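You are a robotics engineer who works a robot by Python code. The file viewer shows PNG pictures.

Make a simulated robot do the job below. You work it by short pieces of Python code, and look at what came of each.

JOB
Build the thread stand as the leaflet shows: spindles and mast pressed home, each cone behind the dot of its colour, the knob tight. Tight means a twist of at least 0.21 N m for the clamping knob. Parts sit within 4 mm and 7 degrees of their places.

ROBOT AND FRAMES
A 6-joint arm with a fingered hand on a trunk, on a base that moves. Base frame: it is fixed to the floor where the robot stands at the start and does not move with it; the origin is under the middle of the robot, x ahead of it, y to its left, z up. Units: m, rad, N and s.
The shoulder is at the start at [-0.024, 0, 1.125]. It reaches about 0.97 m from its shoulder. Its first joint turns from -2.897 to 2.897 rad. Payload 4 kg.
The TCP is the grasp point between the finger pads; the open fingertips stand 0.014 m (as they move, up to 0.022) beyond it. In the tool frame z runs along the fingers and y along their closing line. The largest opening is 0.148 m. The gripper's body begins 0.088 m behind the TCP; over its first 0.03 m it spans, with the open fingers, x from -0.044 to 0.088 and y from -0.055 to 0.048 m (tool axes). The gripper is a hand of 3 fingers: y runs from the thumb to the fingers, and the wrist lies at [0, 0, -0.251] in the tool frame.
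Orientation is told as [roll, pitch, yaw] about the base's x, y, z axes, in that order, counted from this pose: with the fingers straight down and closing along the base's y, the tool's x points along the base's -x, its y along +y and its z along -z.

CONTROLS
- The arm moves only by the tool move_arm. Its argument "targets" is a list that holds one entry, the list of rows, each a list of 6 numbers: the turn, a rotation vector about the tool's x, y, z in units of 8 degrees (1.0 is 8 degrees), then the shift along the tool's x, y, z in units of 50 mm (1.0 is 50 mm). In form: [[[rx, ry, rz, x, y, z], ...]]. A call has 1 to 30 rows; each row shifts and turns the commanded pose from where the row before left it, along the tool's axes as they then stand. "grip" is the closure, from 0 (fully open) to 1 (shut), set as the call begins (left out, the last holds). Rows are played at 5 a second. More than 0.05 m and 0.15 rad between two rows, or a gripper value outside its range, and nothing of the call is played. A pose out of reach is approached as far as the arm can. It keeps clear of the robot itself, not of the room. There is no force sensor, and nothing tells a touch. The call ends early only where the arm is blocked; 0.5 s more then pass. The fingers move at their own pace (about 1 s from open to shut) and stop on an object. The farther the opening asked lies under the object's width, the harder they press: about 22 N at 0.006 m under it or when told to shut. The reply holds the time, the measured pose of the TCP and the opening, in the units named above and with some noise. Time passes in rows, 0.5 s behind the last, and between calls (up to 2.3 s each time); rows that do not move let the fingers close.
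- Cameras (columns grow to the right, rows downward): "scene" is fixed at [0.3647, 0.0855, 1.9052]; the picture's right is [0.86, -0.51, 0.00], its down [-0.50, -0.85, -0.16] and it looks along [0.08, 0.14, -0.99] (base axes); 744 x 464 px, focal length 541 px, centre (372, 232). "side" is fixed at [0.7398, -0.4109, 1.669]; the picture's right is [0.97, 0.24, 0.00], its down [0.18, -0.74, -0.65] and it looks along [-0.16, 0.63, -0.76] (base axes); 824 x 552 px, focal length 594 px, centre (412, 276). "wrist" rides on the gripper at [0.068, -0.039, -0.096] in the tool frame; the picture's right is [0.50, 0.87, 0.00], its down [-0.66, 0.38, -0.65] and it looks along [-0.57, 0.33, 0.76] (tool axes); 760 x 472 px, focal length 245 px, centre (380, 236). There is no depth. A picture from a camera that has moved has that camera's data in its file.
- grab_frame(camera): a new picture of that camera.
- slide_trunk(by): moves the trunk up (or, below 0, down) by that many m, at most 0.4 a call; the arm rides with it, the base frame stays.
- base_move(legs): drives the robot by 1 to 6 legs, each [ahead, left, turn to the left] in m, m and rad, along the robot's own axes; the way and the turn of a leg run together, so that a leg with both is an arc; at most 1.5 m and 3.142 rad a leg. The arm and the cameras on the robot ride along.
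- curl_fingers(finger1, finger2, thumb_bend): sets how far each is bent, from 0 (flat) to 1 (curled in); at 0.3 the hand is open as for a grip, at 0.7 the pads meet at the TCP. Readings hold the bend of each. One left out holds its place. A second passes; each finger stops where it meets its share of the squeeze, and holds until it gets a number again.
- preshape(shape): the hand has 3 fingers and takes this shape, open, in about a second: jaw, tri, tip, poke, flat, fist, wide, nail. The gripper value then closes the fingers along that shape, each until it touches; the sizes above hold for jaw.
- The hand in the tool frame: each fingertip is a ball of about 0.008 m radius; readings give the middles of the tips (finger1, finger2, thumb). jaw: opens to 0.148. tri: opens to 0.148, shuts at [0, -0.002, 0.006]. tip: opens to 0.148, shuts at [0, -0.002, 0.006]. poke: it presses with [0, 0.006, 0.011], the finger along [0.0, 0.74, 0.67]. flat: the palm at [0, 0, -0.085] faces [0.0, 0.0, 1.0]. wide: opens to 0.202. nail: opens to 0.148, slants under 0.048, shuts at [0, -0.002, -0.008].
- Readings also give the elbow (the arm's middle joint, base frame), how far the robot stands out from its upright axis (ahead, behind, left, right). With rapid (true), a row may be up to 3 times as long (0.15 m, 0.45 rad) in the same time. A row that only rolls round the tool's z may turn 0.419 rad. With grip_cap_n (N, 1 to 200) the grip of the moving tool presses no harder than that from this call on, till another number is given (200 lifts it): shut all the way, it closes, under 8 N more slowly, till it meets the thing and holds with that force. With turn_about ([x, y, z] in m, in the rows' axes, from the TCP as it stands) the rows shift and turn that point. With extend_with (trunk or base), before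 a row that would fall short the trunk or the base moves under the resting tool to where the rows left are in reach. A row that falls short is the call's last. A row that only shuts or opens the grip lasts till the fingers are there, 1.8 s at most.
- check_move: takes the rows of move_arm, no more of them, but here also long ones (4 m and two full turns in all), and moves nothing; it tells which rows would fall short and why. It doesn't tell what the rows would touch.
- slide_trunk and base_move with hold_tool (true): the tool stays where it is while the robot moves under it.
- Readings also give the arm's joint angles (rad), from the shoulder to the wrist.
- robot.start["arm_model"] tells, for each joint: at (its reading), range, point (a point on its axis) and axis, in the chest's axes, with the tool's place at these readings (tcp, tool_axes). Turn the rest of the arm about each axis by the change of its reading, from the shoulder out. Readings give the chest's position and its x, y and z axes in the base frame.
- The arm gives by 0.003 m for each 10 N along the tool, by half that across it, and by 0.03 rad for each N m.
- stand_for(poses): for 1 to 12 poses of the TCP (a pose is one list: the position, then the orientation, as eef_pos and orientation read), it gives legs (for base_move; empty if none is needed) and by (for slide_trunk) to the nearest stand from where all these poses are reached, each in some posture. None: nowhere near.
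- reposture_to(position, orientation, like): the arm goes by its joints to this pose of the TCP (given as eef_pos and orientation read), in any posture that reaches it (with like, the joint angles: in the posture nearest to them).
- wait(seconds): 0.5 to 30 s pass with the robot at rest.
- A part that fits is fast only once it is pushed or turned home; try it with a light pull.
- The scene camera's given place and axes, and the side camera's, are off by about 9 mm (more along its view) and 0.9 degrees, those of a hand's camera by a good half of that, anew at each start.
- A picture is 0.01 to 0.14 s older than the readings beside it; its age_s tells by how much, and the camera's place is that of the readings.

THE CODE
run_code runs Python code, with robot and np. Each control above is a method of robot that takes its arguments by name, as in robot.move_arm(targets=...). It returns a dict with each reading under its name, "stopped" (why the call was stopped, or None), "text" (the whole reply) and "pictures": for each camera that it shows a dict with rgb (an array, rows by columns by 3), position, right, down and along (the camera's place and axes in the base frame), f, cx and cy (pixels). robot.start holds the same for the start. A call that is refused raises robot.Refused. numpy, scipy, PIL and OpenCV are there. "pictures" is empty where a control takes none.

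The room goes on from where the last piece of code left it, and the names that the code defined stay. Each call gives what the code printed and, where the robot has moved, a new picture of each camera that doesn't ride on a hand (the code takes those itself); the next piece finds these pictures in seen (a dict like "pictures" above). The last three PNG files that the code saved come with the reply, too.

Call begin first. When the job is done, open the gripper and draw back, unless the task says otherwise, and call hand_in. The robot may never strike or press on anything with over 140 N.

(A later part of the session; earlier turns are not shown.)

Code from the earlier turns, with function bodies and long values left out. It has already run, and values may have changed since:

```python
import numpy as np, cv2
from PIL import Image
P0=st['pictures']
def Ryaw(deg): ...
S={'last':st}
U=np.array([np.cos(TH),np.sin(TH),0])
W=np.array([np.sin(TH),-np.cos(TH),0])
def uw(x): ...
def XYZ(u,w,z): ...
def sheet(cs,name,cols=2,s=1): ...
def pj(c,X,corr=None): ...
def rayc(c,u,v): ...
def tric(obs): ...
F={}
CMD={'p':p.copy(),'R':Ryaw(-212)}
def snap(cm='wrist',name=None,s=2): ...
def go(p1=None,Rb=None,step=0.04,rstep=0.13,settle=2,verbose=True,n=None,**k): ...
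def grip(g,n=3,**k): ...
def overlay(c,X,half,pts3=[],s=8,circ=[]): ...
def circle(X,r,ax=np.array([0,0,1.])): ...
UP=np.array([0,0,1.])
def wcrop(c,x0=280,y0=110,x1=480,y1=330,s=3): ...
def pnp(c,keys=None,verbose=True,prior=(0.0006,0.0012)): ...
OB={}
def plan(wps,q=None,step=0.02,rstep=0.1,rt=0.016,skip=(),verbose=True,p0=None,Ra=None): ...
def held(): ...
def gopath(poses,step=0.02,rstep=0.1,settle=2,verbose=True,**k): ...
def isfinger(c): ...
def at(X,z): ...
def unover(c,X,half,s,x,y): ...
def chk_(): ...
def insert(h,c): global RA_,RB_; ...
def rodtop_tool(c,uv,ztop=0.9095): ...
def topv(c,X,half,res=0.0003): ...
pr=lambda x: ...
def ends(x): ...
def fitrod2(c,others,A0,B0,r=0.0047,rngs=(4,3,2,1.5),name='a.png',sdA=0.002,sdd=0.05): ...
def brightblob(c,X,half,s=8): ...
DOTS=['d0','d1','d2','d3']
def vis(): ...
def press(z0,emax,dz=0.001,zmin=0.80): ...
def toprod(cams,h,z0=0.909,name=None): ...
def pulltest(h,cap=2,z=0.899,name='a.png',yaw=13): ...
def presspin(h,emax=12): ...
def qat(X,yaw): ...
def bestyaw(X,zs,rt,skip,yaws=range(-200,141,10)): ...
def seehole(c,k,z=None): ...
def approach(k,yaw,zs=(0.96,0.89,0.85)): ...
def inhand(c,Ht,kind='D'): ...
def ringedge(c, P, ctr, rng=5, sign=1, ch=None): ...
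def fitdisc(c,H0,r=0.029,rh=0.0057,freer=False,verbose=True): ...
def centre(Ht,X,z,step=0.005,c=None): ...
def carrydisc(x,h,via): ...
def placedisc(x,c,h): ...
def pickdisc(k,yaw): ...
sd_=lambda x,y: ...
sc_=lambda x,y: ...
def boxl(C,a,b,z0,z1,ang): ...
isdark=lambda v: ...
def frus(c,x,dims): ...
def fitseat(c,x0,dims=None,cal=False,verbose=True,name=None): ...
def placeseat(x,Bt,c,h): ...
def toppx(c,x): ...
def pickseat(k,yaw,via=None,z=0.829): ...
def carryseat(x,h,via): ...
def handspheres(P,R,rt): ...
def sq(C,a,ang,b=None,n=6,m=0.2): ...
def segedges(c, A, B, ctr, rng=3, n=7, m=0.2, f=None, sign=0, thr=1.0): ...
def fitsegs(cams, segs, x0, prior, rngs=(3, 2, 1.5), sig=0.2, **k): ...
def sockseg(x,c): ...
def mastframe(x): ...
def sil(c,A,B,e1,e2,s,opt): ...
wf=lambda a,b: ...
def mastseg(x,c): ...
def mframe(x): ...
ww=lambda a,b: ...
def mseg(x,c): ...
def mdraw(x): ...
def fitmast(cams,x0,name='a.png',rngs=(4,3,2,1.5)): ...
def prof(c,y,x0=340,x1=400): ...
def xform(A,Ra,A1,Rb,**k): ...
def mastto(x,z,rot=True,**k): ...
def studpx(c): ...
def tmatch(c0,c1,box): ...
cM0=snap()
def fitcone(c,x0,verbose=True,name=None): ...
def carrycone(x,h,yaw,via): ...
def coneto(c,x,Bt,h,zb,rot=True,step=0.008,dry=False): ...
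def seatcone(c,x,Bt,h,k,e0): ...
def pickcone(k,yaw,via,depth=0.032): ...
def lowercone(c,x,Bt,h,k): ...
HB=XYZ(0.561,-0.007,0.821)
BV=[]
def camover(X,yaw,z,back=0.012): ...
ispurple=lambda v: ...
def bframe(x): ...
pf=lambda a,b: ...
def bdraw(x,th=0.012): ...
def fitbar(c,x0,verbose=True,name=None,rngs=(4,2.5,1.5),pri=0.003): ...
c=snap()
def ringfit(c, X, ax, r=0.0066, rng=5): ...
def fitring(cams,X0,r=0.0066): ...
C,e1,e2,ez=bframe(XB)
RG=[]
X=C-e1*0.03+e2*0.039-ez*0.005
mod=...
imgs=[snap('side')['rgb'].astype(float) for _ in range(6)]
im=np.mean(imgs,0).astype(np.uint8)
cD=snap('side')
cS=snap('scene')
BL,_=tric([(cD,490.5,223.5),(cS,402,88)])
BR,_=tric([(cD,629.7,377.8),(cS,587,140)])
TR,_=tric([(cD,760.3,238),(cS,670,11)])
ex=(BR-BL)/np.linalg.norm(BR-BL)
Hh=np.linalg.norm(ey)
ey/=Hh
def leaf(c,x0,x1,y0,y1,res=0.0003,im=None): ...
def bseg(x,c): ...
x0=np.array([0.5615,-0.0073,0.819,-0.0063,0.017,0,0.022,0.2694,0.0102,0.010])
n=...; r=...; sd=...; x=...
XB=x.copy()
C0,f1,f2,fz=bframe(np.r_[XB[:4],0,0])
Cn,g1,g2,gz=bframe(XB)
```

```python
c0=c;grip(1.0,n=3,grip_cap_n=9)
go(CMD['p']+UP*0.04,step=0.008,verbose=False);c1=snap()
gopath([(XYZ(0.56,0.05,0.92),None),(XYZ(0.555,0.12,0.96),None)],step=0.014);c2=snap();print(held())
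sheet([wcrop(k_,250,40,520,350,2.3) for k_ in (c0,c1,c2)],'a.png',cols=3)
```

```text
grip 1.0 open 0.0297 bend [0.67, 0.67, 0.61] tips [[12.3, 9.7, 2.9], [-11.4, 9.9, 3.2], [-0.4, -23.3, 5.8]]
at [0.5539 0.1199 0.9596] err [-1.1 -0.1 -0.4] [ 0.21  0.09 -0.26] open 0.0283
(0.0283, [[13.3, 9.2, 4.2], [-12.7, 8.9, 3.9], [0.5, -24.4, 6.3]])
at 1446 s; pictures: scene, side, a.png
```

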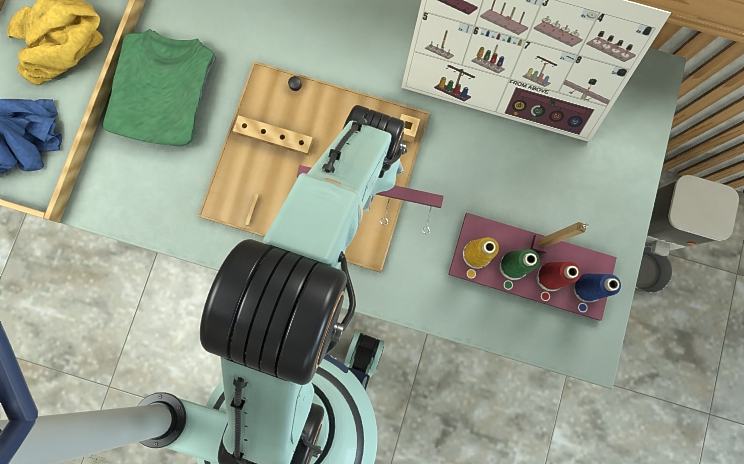

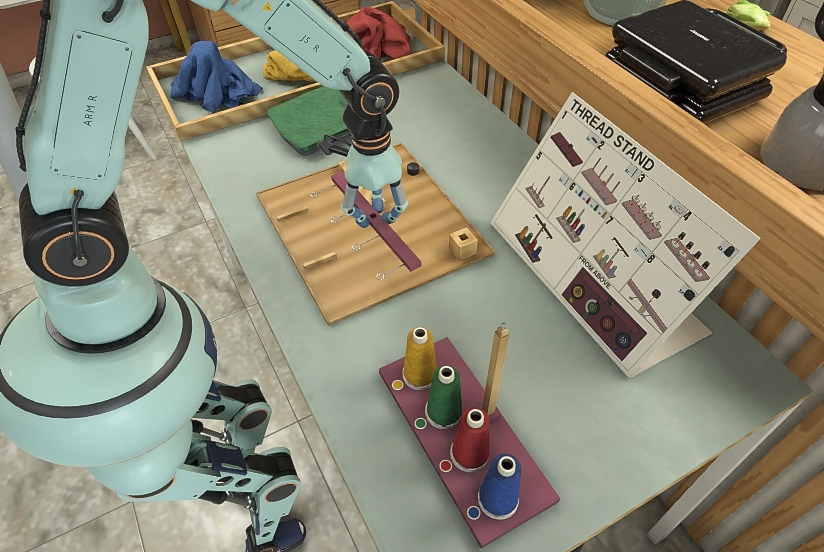

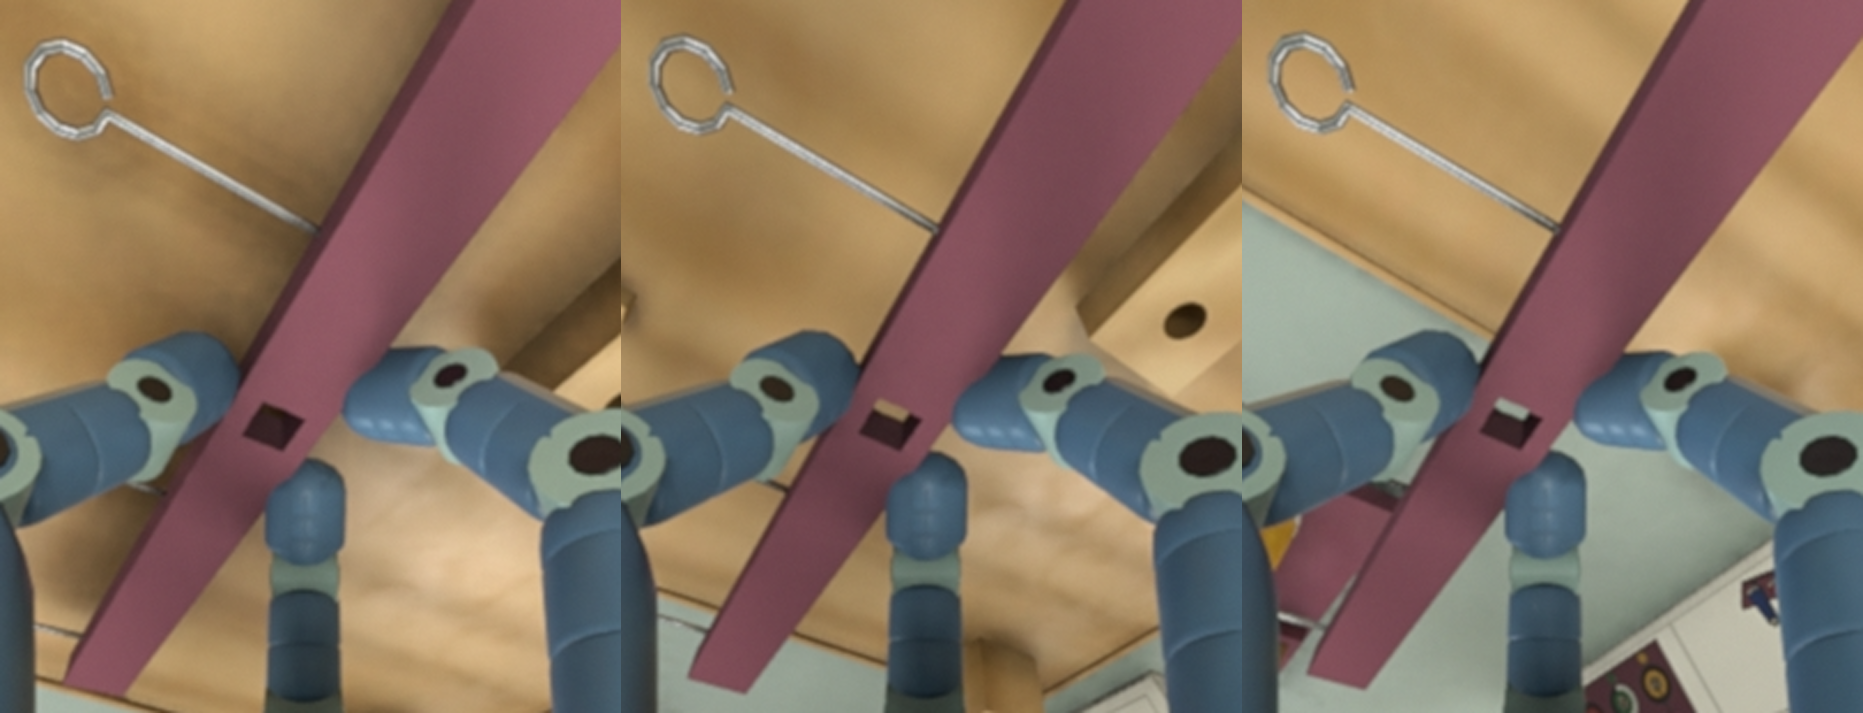

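```python
import inspect
c=snap();Image.fromarray(cv2.resize(c['rgb'],None,fx=2,fy=2,interpolation=cv2.INTER_CUBIC)).save('a.png')
print({k:v for k,v in S['last'].items() if k not in('text','pictures')})
```

```text
{'stopped': None, 't': 1446.0, 'eef_pos': [0.4871, 0.2905, 0.9606], 'orientation': [0.002, 0.003, -0.761], 'opening': 0.0283, 'shape': 'tri', 'bend': [0.67, 0.67, 0.61], 'fingertips': [[0.0133, 0.0092, 0.0042], [-0.0127, 0.0089, 0.0039], [0.0005, -0.0244, 0.0063]], 'joint angles': [0.044, 0.271, 0.0, 2.056, 0.016, 0.681, -0.12], 'elbow': [0.2969, 0.1335, 1.4539], "joints allow a turn about the tool's z of": [3.142, -2.793], 'trunk travel left (down, up)': [-0.275, 0.042], 'robot x, y, heading': [0.1788, 0.0254, 0.745], 'stands out': [0.454, 0.278, 0.364, 0.26], 'chest position': [0.1374, -0.0083, 1.1291], 'chest axes': [[0.7289, 0.6717, -0.1323], [-0.6776, 0.7354, -0.0001], [0.0972, 0.0898, 0.9912]]}
at 1446 s; pictures: a.png
```

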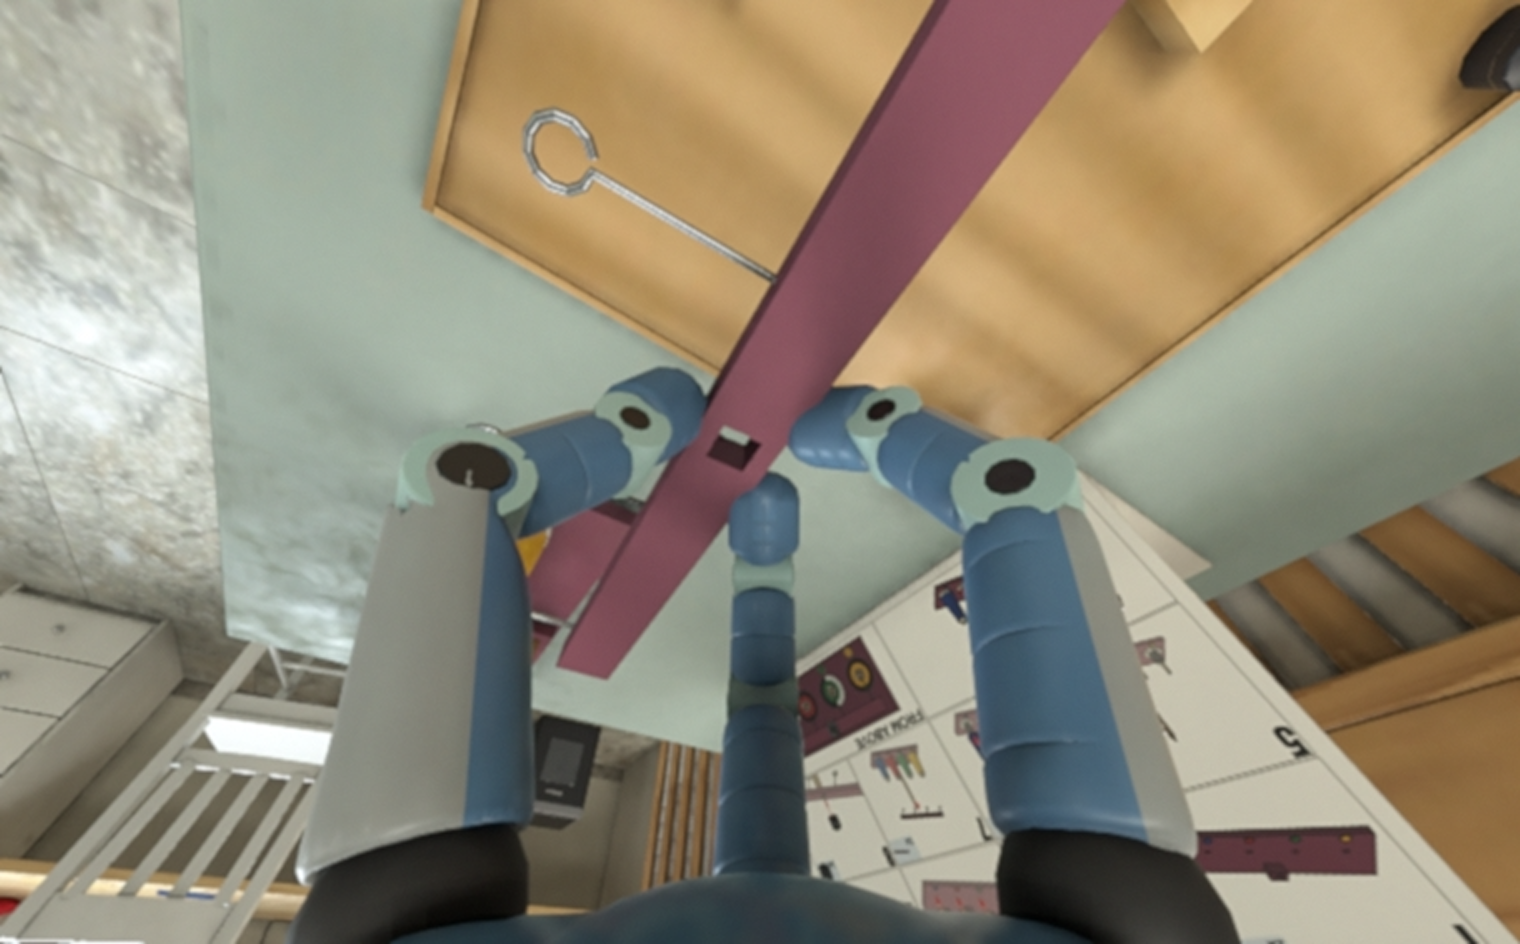

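```python
for k in list(OB):
    if k.startswith('bar'): del OB[k]
print(list(OB))
q=plan([(XYZ(0.555,0.12,1.10),None),(XYZ(0.565,0.30,1.10),Ryaw(-47.8)),(XYZ(0.565,0.478,1.10),None),(XYZ(0.565,0.478,1.057),None)],rt=0.02)
go(XYZ(0.555,0.12,1.10),step=0.015)
go(XYZ(0.565,0.30,1.10),Ryaw(-47.8),step=0.015)
cw=snap();cs_=snap('side');cc=snap('scene')
print(held(),tmatch(c2,cw,(345,205,390,240)))
Image.fromarray(cv2.resize(cw['rgb'],None,fx=2,fy=2,interpolation=cv2.INTER_CUBIC)).save('a.png')
```

```text
['sock', 'P3', 'rack0', 'rack1', 'rack2', 'rack3', 'rack4', 'rack5', 'rack6', 'rack7', 'rack8', 'rack9', 'rack10', 'rack11', 'rack12', 'rack13', 'P2', 'P1', 'P0', 'knob', 'DD3', 'DDh2', 'DDh1', 'DDh0', 'mblk0', 'mblk1', 'mblk2', 'mblk3', 'mblk4', 'mblk5', 'mblk6', 'mblk7', 'mblk8', 'AAh3', 'AAh2', 'AAh1', 'AAh0', 'mast', 'cG0', 'cG1', 'cG2', 'cG3', 'cG4', 'cG9', 'cR0', 'cR1', 'cR2', 'cR3', 'cR4', 'cR9', 'cB0', 'cB1', 'cB2', 'cB3', 'cB4', 'cB9', 'cY0', 'cY1', 'cY2', 'cY3', 'cY4', 'cY9']
[0.555 0.12  1.1  ] q [ 0.04  0.06  1.88  0.01  1.06 -0.12] ikerr 0.0 dq 0.05 [(('f2', 'table'), 164), (('f0', 'table'), 164), (('f1', 'table'), 164)]
[0.565 0.3   1.1  ] q [ 0.45  0.21  1.7   0.06  1.12 -0.47] ikerr 0.0 dq 0.04 [(('f1', 'mast'), 136), (('f2', 'cY9'), 162), (('f2', 'mast'), 163)]
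[0.565 0.478 1.1  ] q [ 0.74  0.49  1.28  0.09  1.28 -0.76] ikerr 0.0 dq 0.06 [(('f2', 'mast'), 20), (('f1', 'mast'), 21), (('f0', 'mast'), 24)]
[0.565 0.478 1.057] q [ 0.74  0.52  1.36  0.1   1.17 -0.76] ikerr 0.0 dq 0.04 [(('f2', 'mast'), -6), (('f1', 'mast'), 7), (('f0', 'mast'), 7)]
at [0.5534 0.1217 1.0997] err [-1.6  1.7 -0.3] [ 0.15  0.05 -0.2 ] open 0.0283
at [0.5634 0.3007 1.0991] err [-1.6  0.7 -0.9] [ 0.34 -0.08 -0.27] open 0.0283
(0.0283, [[13.3, 9.2, 4.2], [-12.7, 8.9, 3.9], [0.5, -24.4, 6.3]]) [0.0719 0.0358]
at 1452 s; pictures: scene, side, a.png
```

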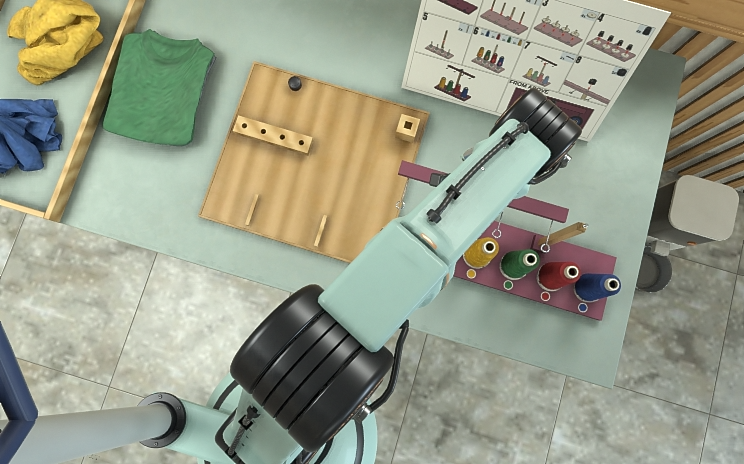

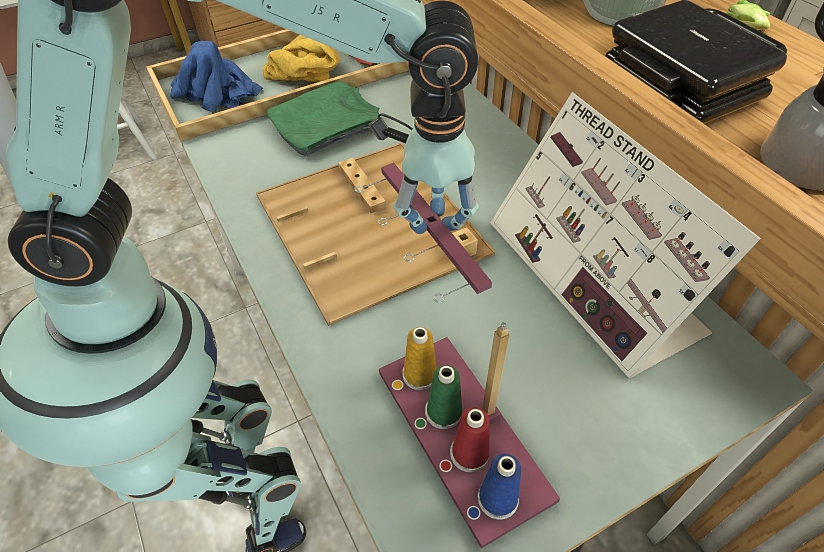

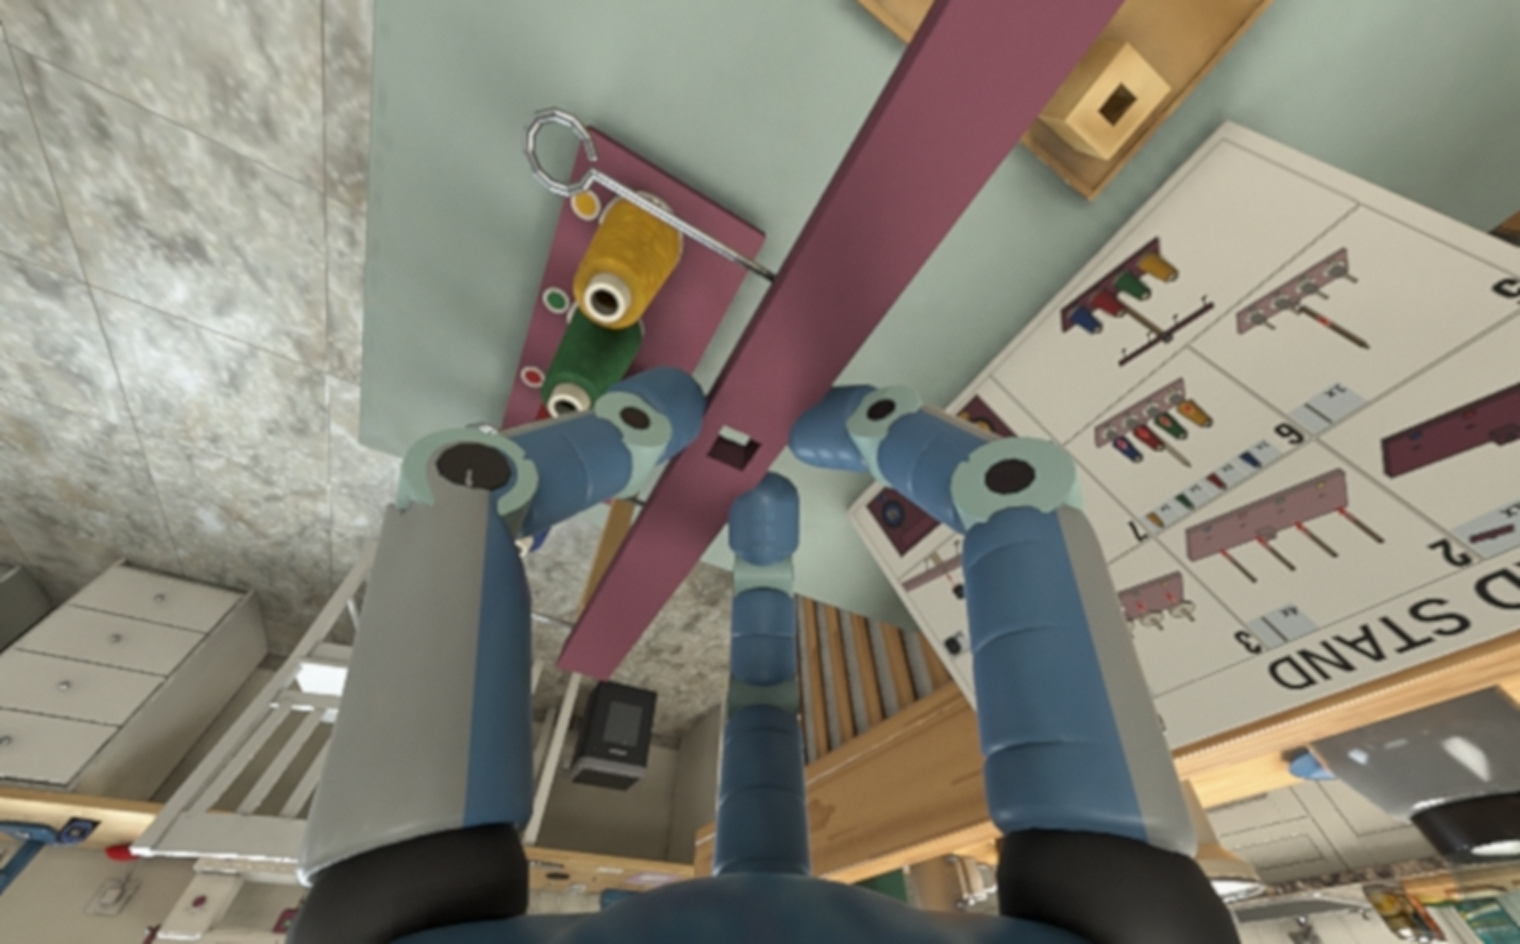

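```python
def fitbar(cams,x0,name='a.png',rngs=(4,2.5,1.5),pri=0.003,dim=(3e-4,5e-4,2e-4,5e-4)):
    x0=np.array(x0,float)
    x,sd,n,r=fitsegs(cams,bseg,x0,lambda x:list((x-x0)/[pri,pri,pri,0.005,0.005,0.005,*dim]),rngs=rngs)
    p,R=cams[0]['tool'];C,e1,e2,ez=bframe(x)
    print('bar',np.round(x[:3],4),'turn',round(np.degrees(x[3]*10-0.0137),2),'tilt',np.round(np.degrees(x[4:6]*10),2),'dim',np.round(x[6:]*1000,2),'in tool',np.round(R.T@(C-p)*1000,1),'sd',np.round(sd[:6]*1000,2),n,round(r,2))
    if name: sheet([overlay(c,C,160 if c['cam']=='wrist' else 80,bdraw(x,x[9]),s=3 if c['cam']=='wrist' else 6) for c in cams[:2]],name,cols=2)
    return x
cw=pnp(cw,DOTS)
p,R=cw['tool'];x0=XB.copy();x0[:3]=uw(p+R@np.array([0.001,-0.008,-0.001]));x0[3]=0.00137;x0[4]=0.004;x0[5]=0
xb=fitbar([cw,cs_],x0,rngs=(5,4,2.5,1.5))
xb1=fitbar([cw],xb,name=None)
```

```text
pnp: nothing
bar [0.5552 0.3004 1.0989] turn -0.29 tilt [-0.89  0.43] dim [ 21.5  269.81  10.31  10.43] in tool [ 0.9 -8.3 -0.1] sd [0.03 0.05 0.06 0.03 0.4  0.07] [106, 107] 1.07
bar [0.5552 0.3004 1.0989] turn -0.28 tilt [-1.19  0.47] dim [ 21.46 269.81  10.35  10.59] in tool [ 0.8 -8.3 -0. ] sd [0.13 0.28 0.38 0.05 0.71 0.16] [105] 0.62
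at 1452 s; pictures: a.png
```

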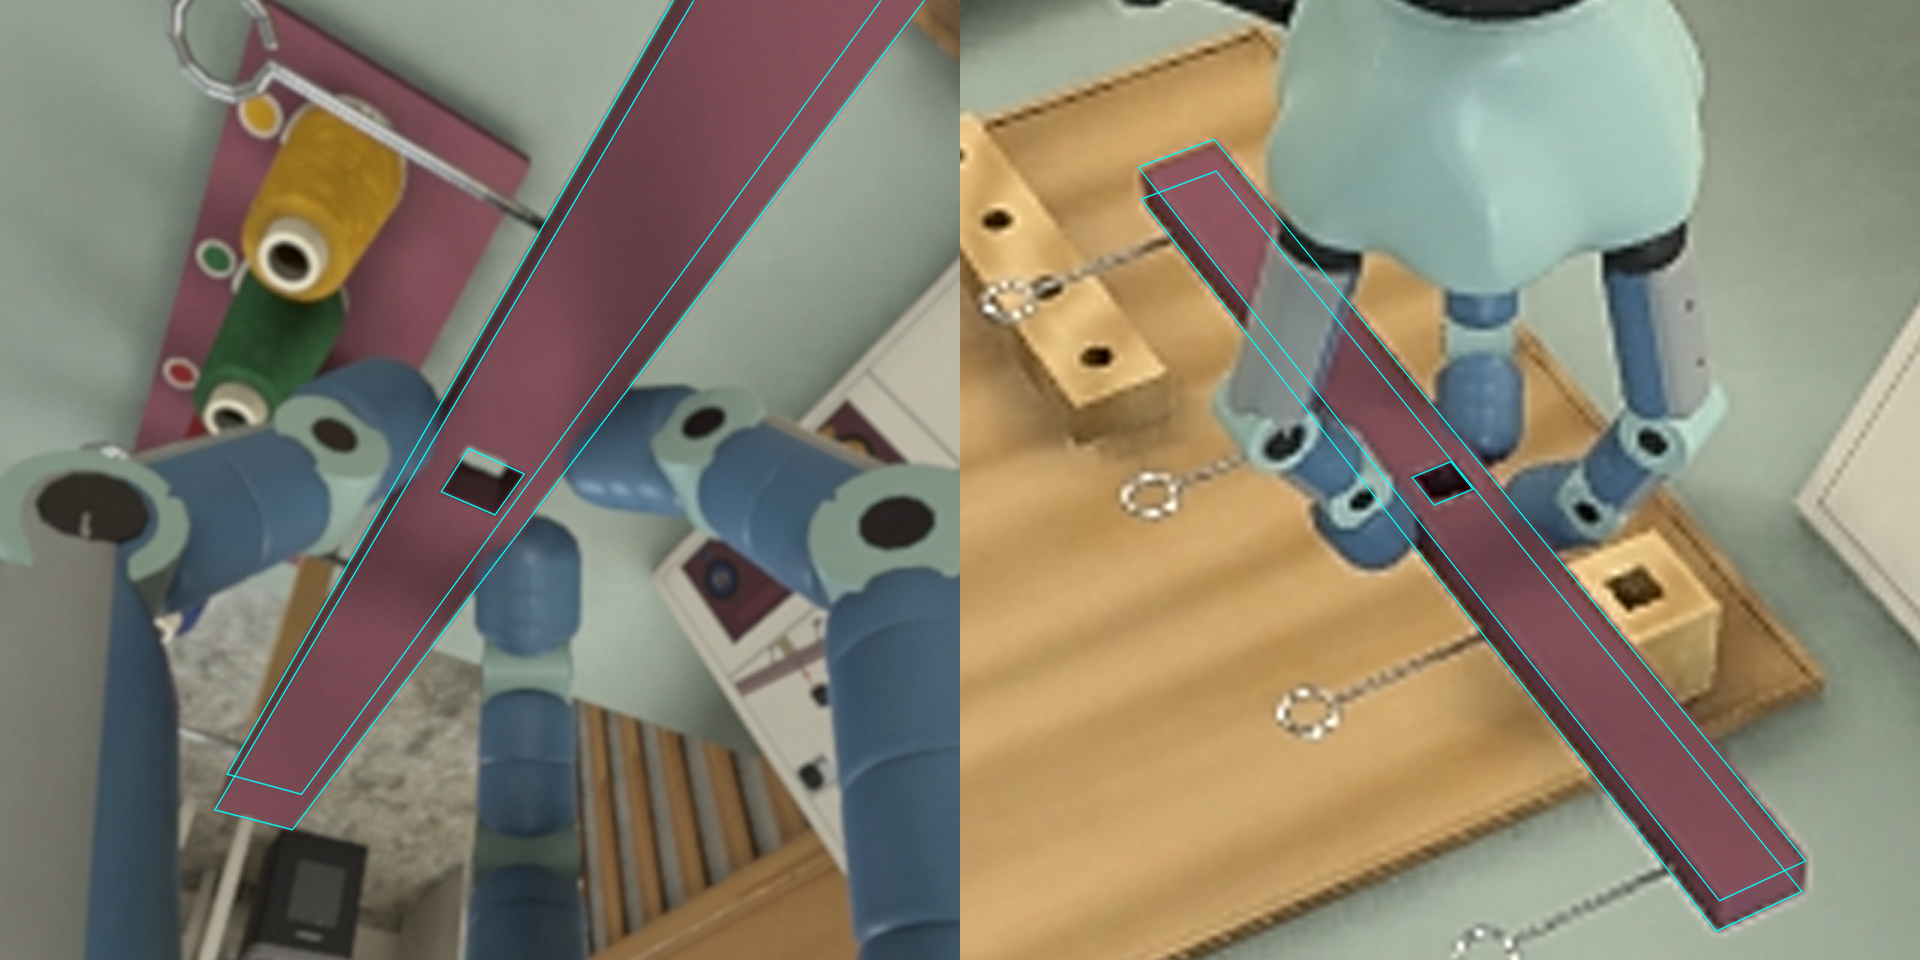

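```python
C,e1,e2,ez=bframe(xb);print(uw(e2))
ims=[]
for s in(-0.117,-0.039,0.039,0.117):
    X0=C-e1*0.0575+e2*s*np.sign(e2@W)-ez*0.008
    cams=[cs_]+([cw] if s==-0.039 else [])+([cc] if s>0 else [])
    x,n=fitring(cams,X0,0.006)
    print(s,np.round(uw(x[:3]-C)*1000,1),round(x[3]*1000,2),n)
    for c_ in cams: ims.append(overlay(c_,x[:3]+e1*0.02,80 if c_['cam']=='wrist' else 40,[circle(x[:3],x[3]),np.array([x[:3]+e1*0.006,C+e2*((x[:3]-C)@e2)-e1*0.0108-ez*0.008])],s=3 if c_['cam']=='wrist' else 6))
sheet(ims,'a.png',cols=4)
```

```text
[-0.0086  0.9999 -0.0076]
-0.117 [ -55.6 -116.5   -8.7] 5.58 [12]
-0.039 [-55.8 -38.7  -9.4] 5.83 [24, 6]
0.039 [-56.9  38.7 -10.2] 5.91 [17, 23]
0.117 [-57.7 116.8 -10.9] 5.75 [6, 23]
at 1452 s; pictures: a.png
```

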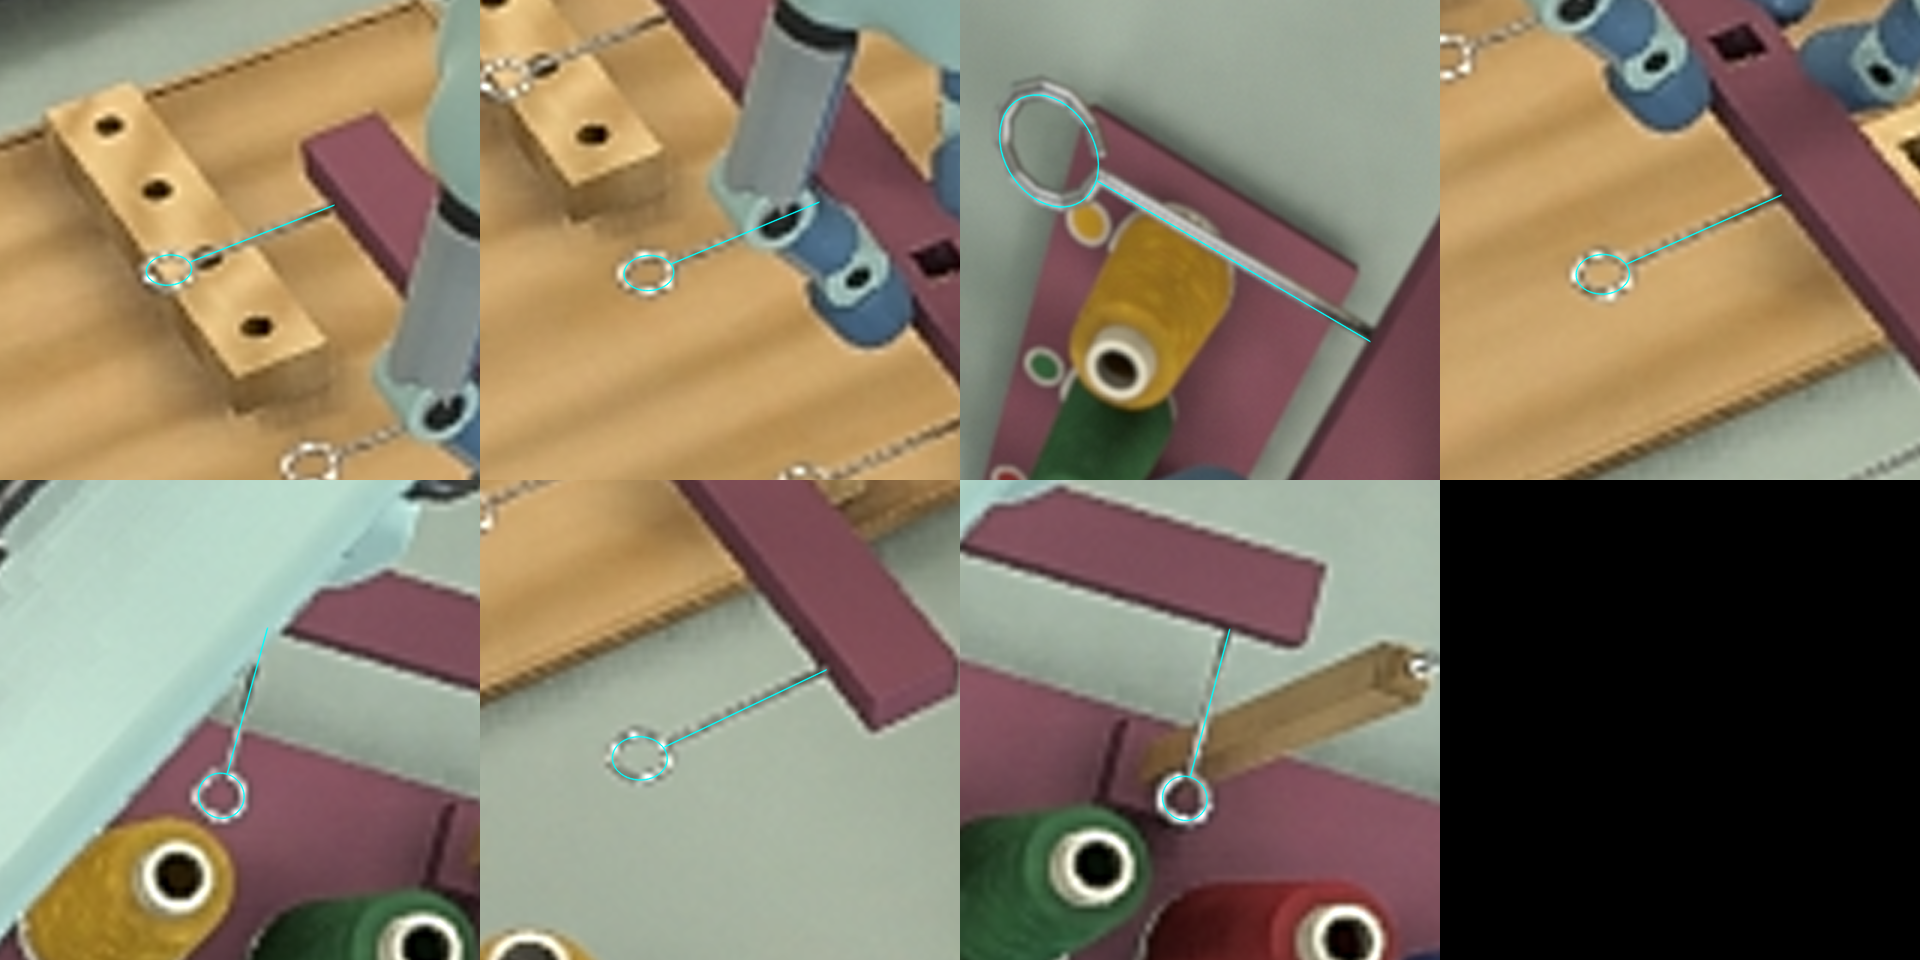

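```python
def Rbar(x):
    C,e1,e2,ez=bframe(x);return C,np.c_[e1,np.cross(ez,e1),ez]
xg=xb.copy();xg[:2]=(0.557,0.478);xg[2]=1.10;xg[3]=0.00137;xg[4:6]=0
def intool(x,c):
    C,Rb_=Rbar(x);p,R=c['tool'];return R.T@(C-p),R.T@Rb_
BT=intool(xb,cw)
def barx(c,x=None):
    p,R=c['tool'];C=p+R@BT[0];M=R@BT[1];x=(xb if x is None else x).copy();x[:3]=uw(C)
    x[3]=np.arctan2(M[:,0]@W,M[:,0]@U)/10;x[4]=M[:,2]@U/M[2,2]/10;x[5]=M[:,2]@W/M[2,2]/10;return x
print(barx(cw)-xb)
A,Ra=Rbar(xb);A1,Rb_=Rbar(xg)
xform(A,Ra,A1,Rb_,step=0.012)
cw=snap();cs_=snap('side');cc=snap('scene');print(tmatch(c2,cw,(345,205,390,240)))
x1=fitbar([cw,cs_],barx(cw),rngs=(3,2.5,1.5));print(np.round(barx(cw)[:6]*1000,2))
```

```text
[ 0.  0.  0.  0.  0. -0.  0.  0.  0.  0.]
at [0.5635 0.4785 1.0993] err [-3.3  0.8 -1.6] [0.2  0.02 0.02] open 0.0283
[0.1358 0.0225]
bar [0.5551 0.4776 1.0997] turn -0.31 tilt [ 0.79 -0.22] dim [ 21.6  270.07  10.32   9.94] in tool [ 0.6 -8.2  0.1] sd [0.03 0.05 0.07 0.03 0.38 0.07] [107, 115] 1.36
[ 555.01  477.37 1099.9     0.79   -0.14   -0.24]
at 1455 s; pictures: scene, side, a.png
```

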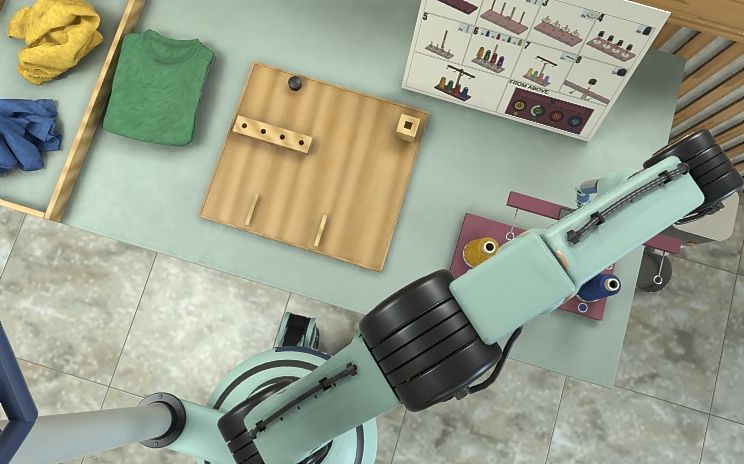

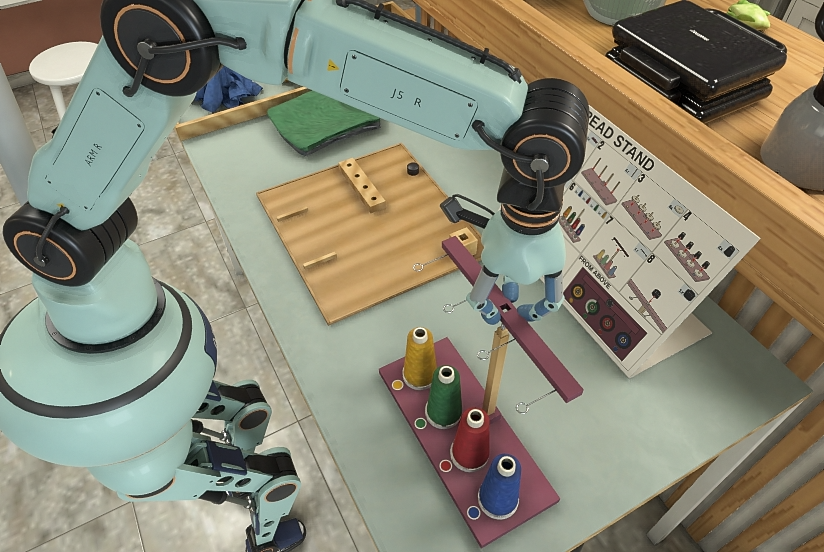

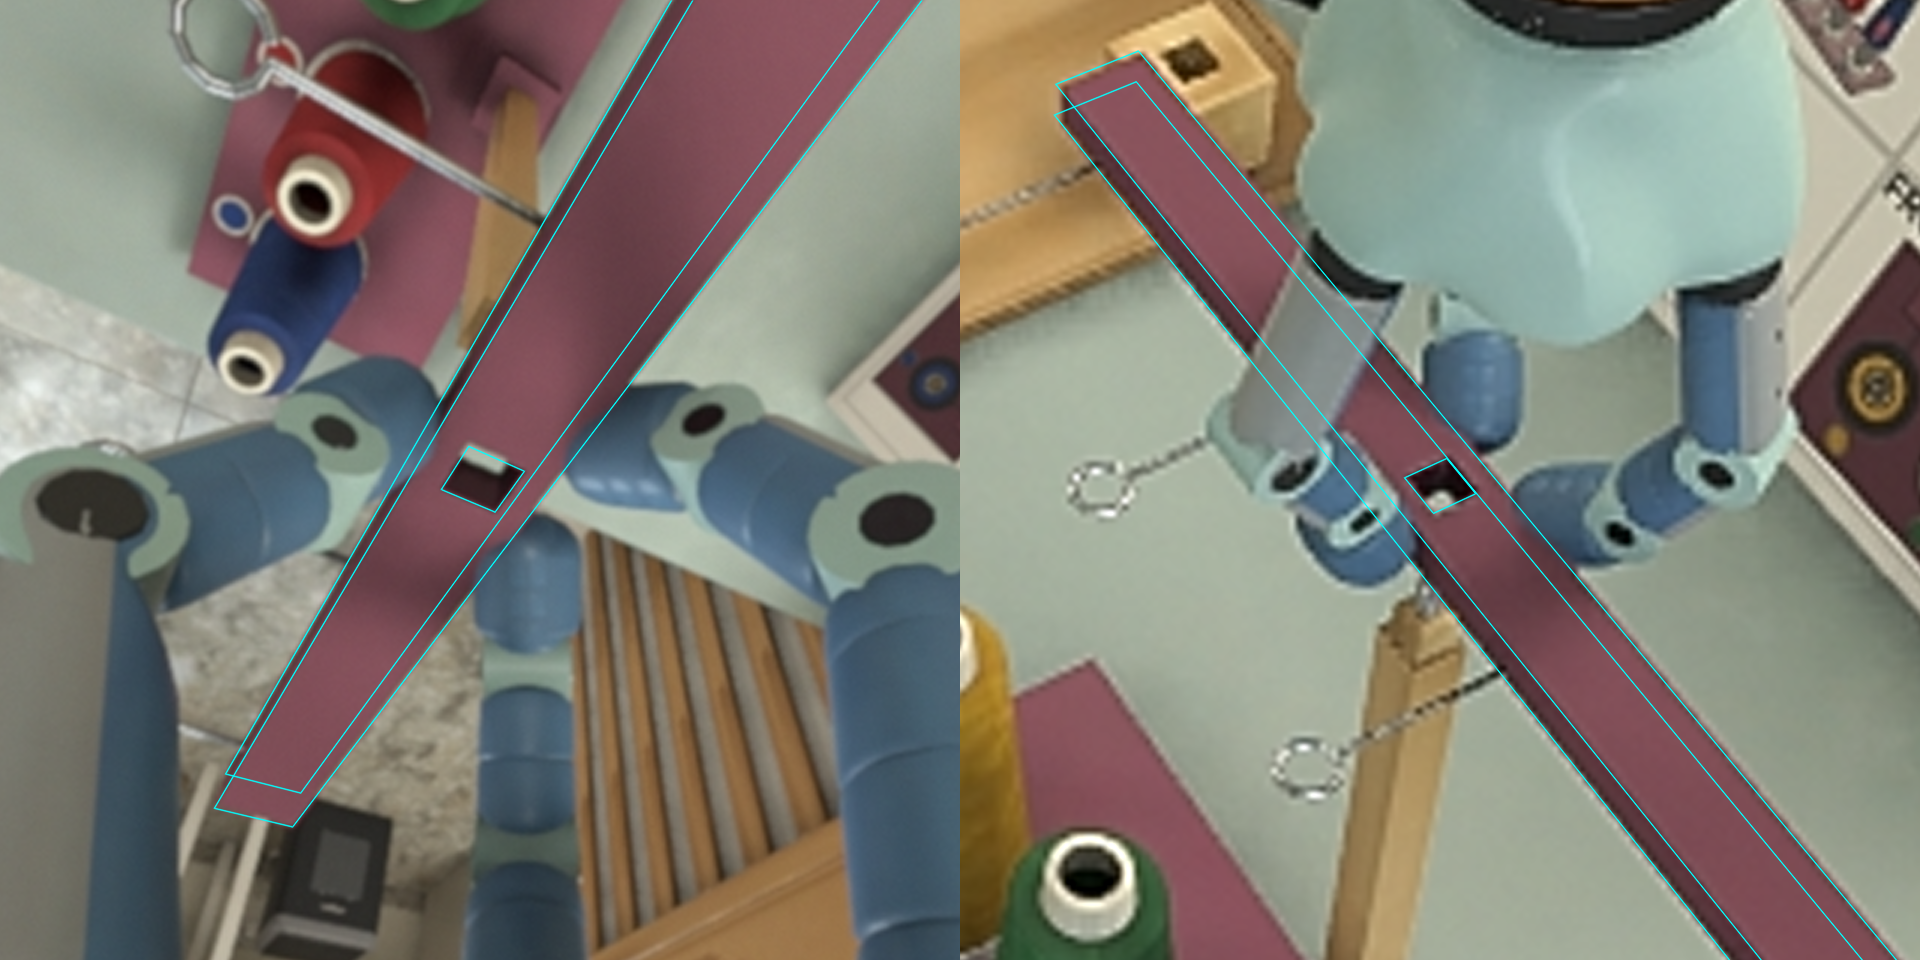

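```python
def barfix(xm,z,k=1.0):
    A,Ra=Rbar(xm);g=xg.copy();g[2]=z;A1,Rb_=Rbar(g);xform(A,Ra,A1,Rb_,step=0.006,verbose=False)
xm=barx(cw);xm[:2]=(xm[:2]+x1[:2])/2
barfix(xm,1.081)
def blook(name='a.png'):
    global cw,cs_
    cw=snap();cs_=snap('side');print('slip px',tmatch(c2,cw,(345,205,390,240)),held())
    xk=barx(cw);print('kin',np.round(xk[:3],4),'turn',round(np.degrees(xk[3]*10-0.0137),2),np.round(np.degrees(xk[4:6]*10),2))
    x=fitbar([cw,cs_],xk,rngs=(3,2,1.5),name=None)
    M=F['M'];mod=bdraw(x,x[9])+[circle(M,0.003),sq(at(M,1.055),0.0098,0.0137),sq(at(M,1.045),0.0137,0.0137)]
    ims=[overlay(k_,at(M,1.06),40,m_,s=10) for m_ in([],mod) for k_ in(cw,cs_)]
    sheet(ims,name,cols=2);return x
x1=blook()
try: xm_=fitmast([cs_,cw],np.r_[0.5569,0.4782,F['S'][2],0,0,0.00137,0.0137],name=None)
except Exception as e: print(e)
```

```text
slip px [0.0995 0.0482] (0.0283, [[13.3, 9.2, 4.2], [-12.7, 8.9, 3.9], [0.5, -24.4, 6.3]])
kin [0.5573 0.4776 1.081 ] turn 0.23 [-0.1  -0.14]
bar [0.5574 0.478  1.0804] turn 0.29 tilt [-0.56 -0.35] dim [ 21.53 269.09  10.34  11.15] in tool [ 0.4 -8.1  0.5] sd [0.03 0.05 0.07 0.02 0.34 0.06] [106, 109] 0.65
foot [0.557  0.4781 0.8312] off [ 0.05 -0.09] tilt [-0.07  0.12] turn -0.23 side 13.78 sd [0.06 0.09 0.48 0.04 0.07 0.38 0.04] [91, 72] 1.33
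at 1456 s; pictures: scene, side, a.png
```

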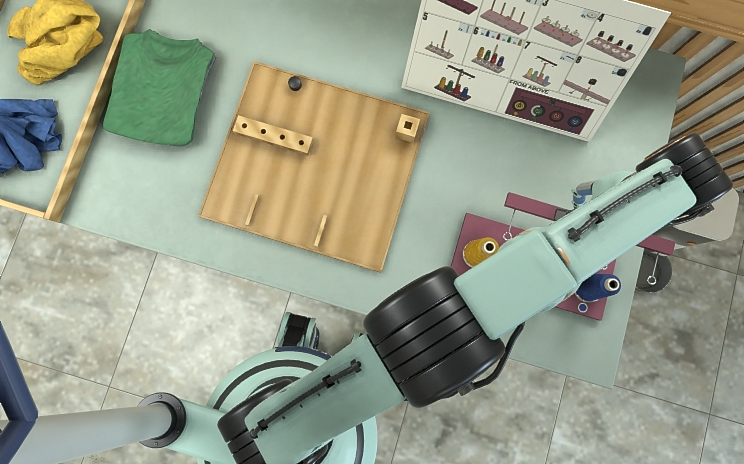

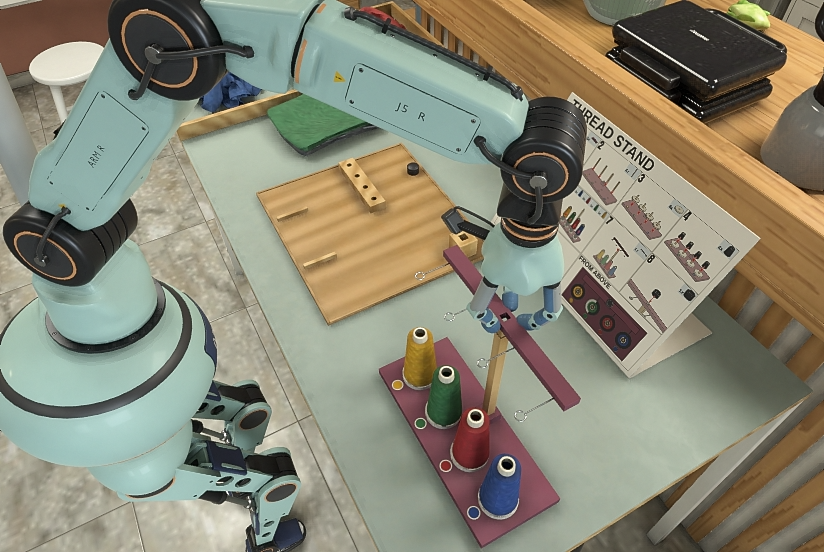

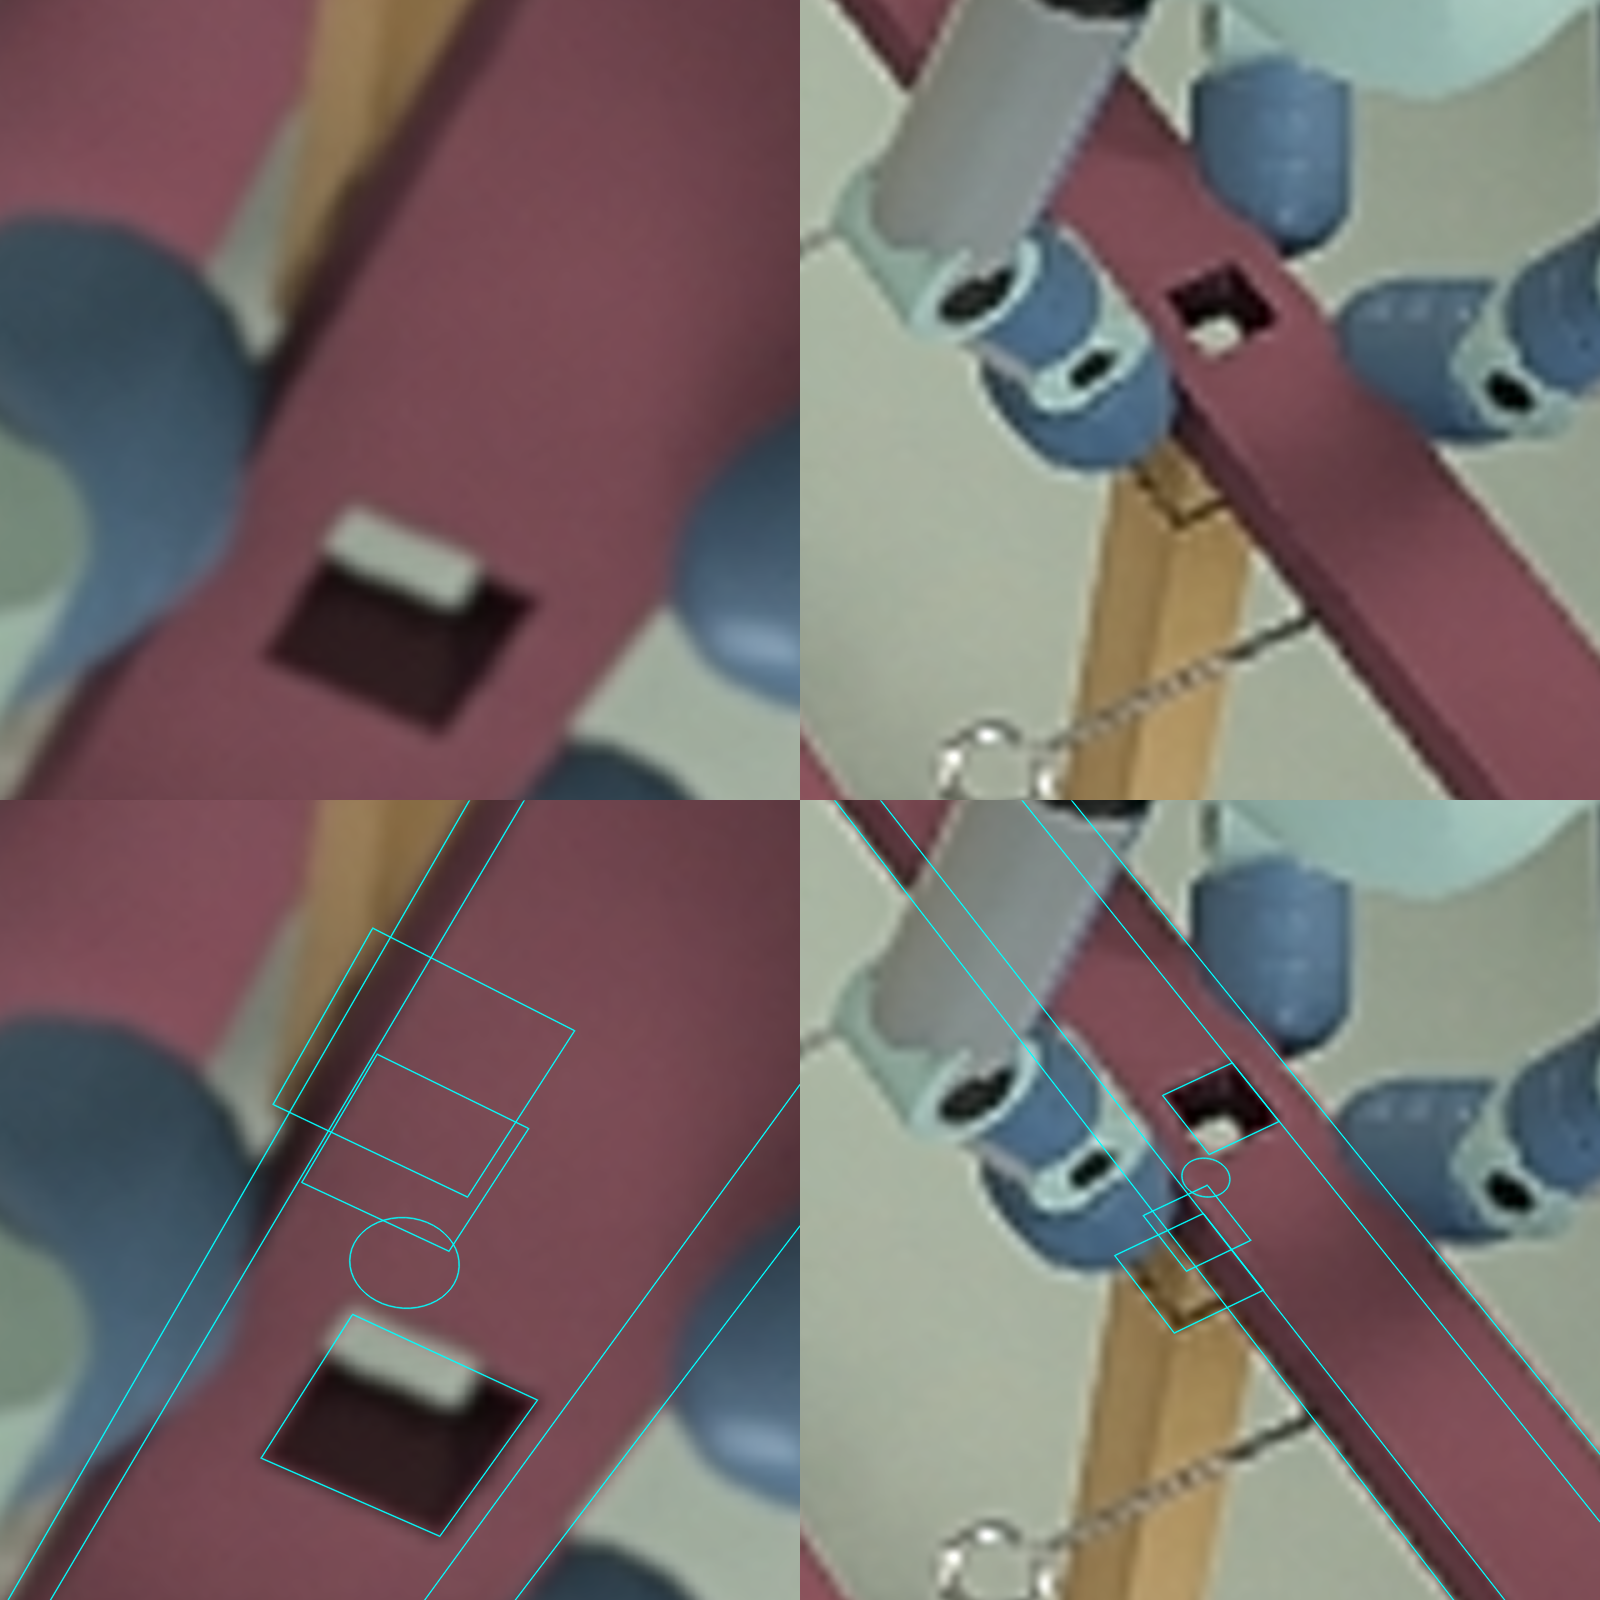

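```python
xg[:2]=(0.5569,0.4783)
xm=x1.copy();xm[4:6]=(-0.0004,-0.0004)
barfix(xm,1.068);x1=blook()
```

```text
slip px [0.0235 0.3557] (0.0283, [[13.3, 9.2, 4.2], [-12.7, 8.9, 3.9], [0.5, -24.4, 6.3]])
kin [0.5571 0.4777 1.0684] turn 0.23 [0.54 0.21]
bar [0.5573 0.4781 1.0678] turn 0.27 tilt [0.78 0.08] dim [ 21.6  270.28  10.37  10.56] in tool [ 0.5 -8.1  0.5] sd [0.03 0.05 0.06 0.03 0.36 0.07] [108, 120] 0.92
at 1458 s; pictures: scene, side, a.png
```

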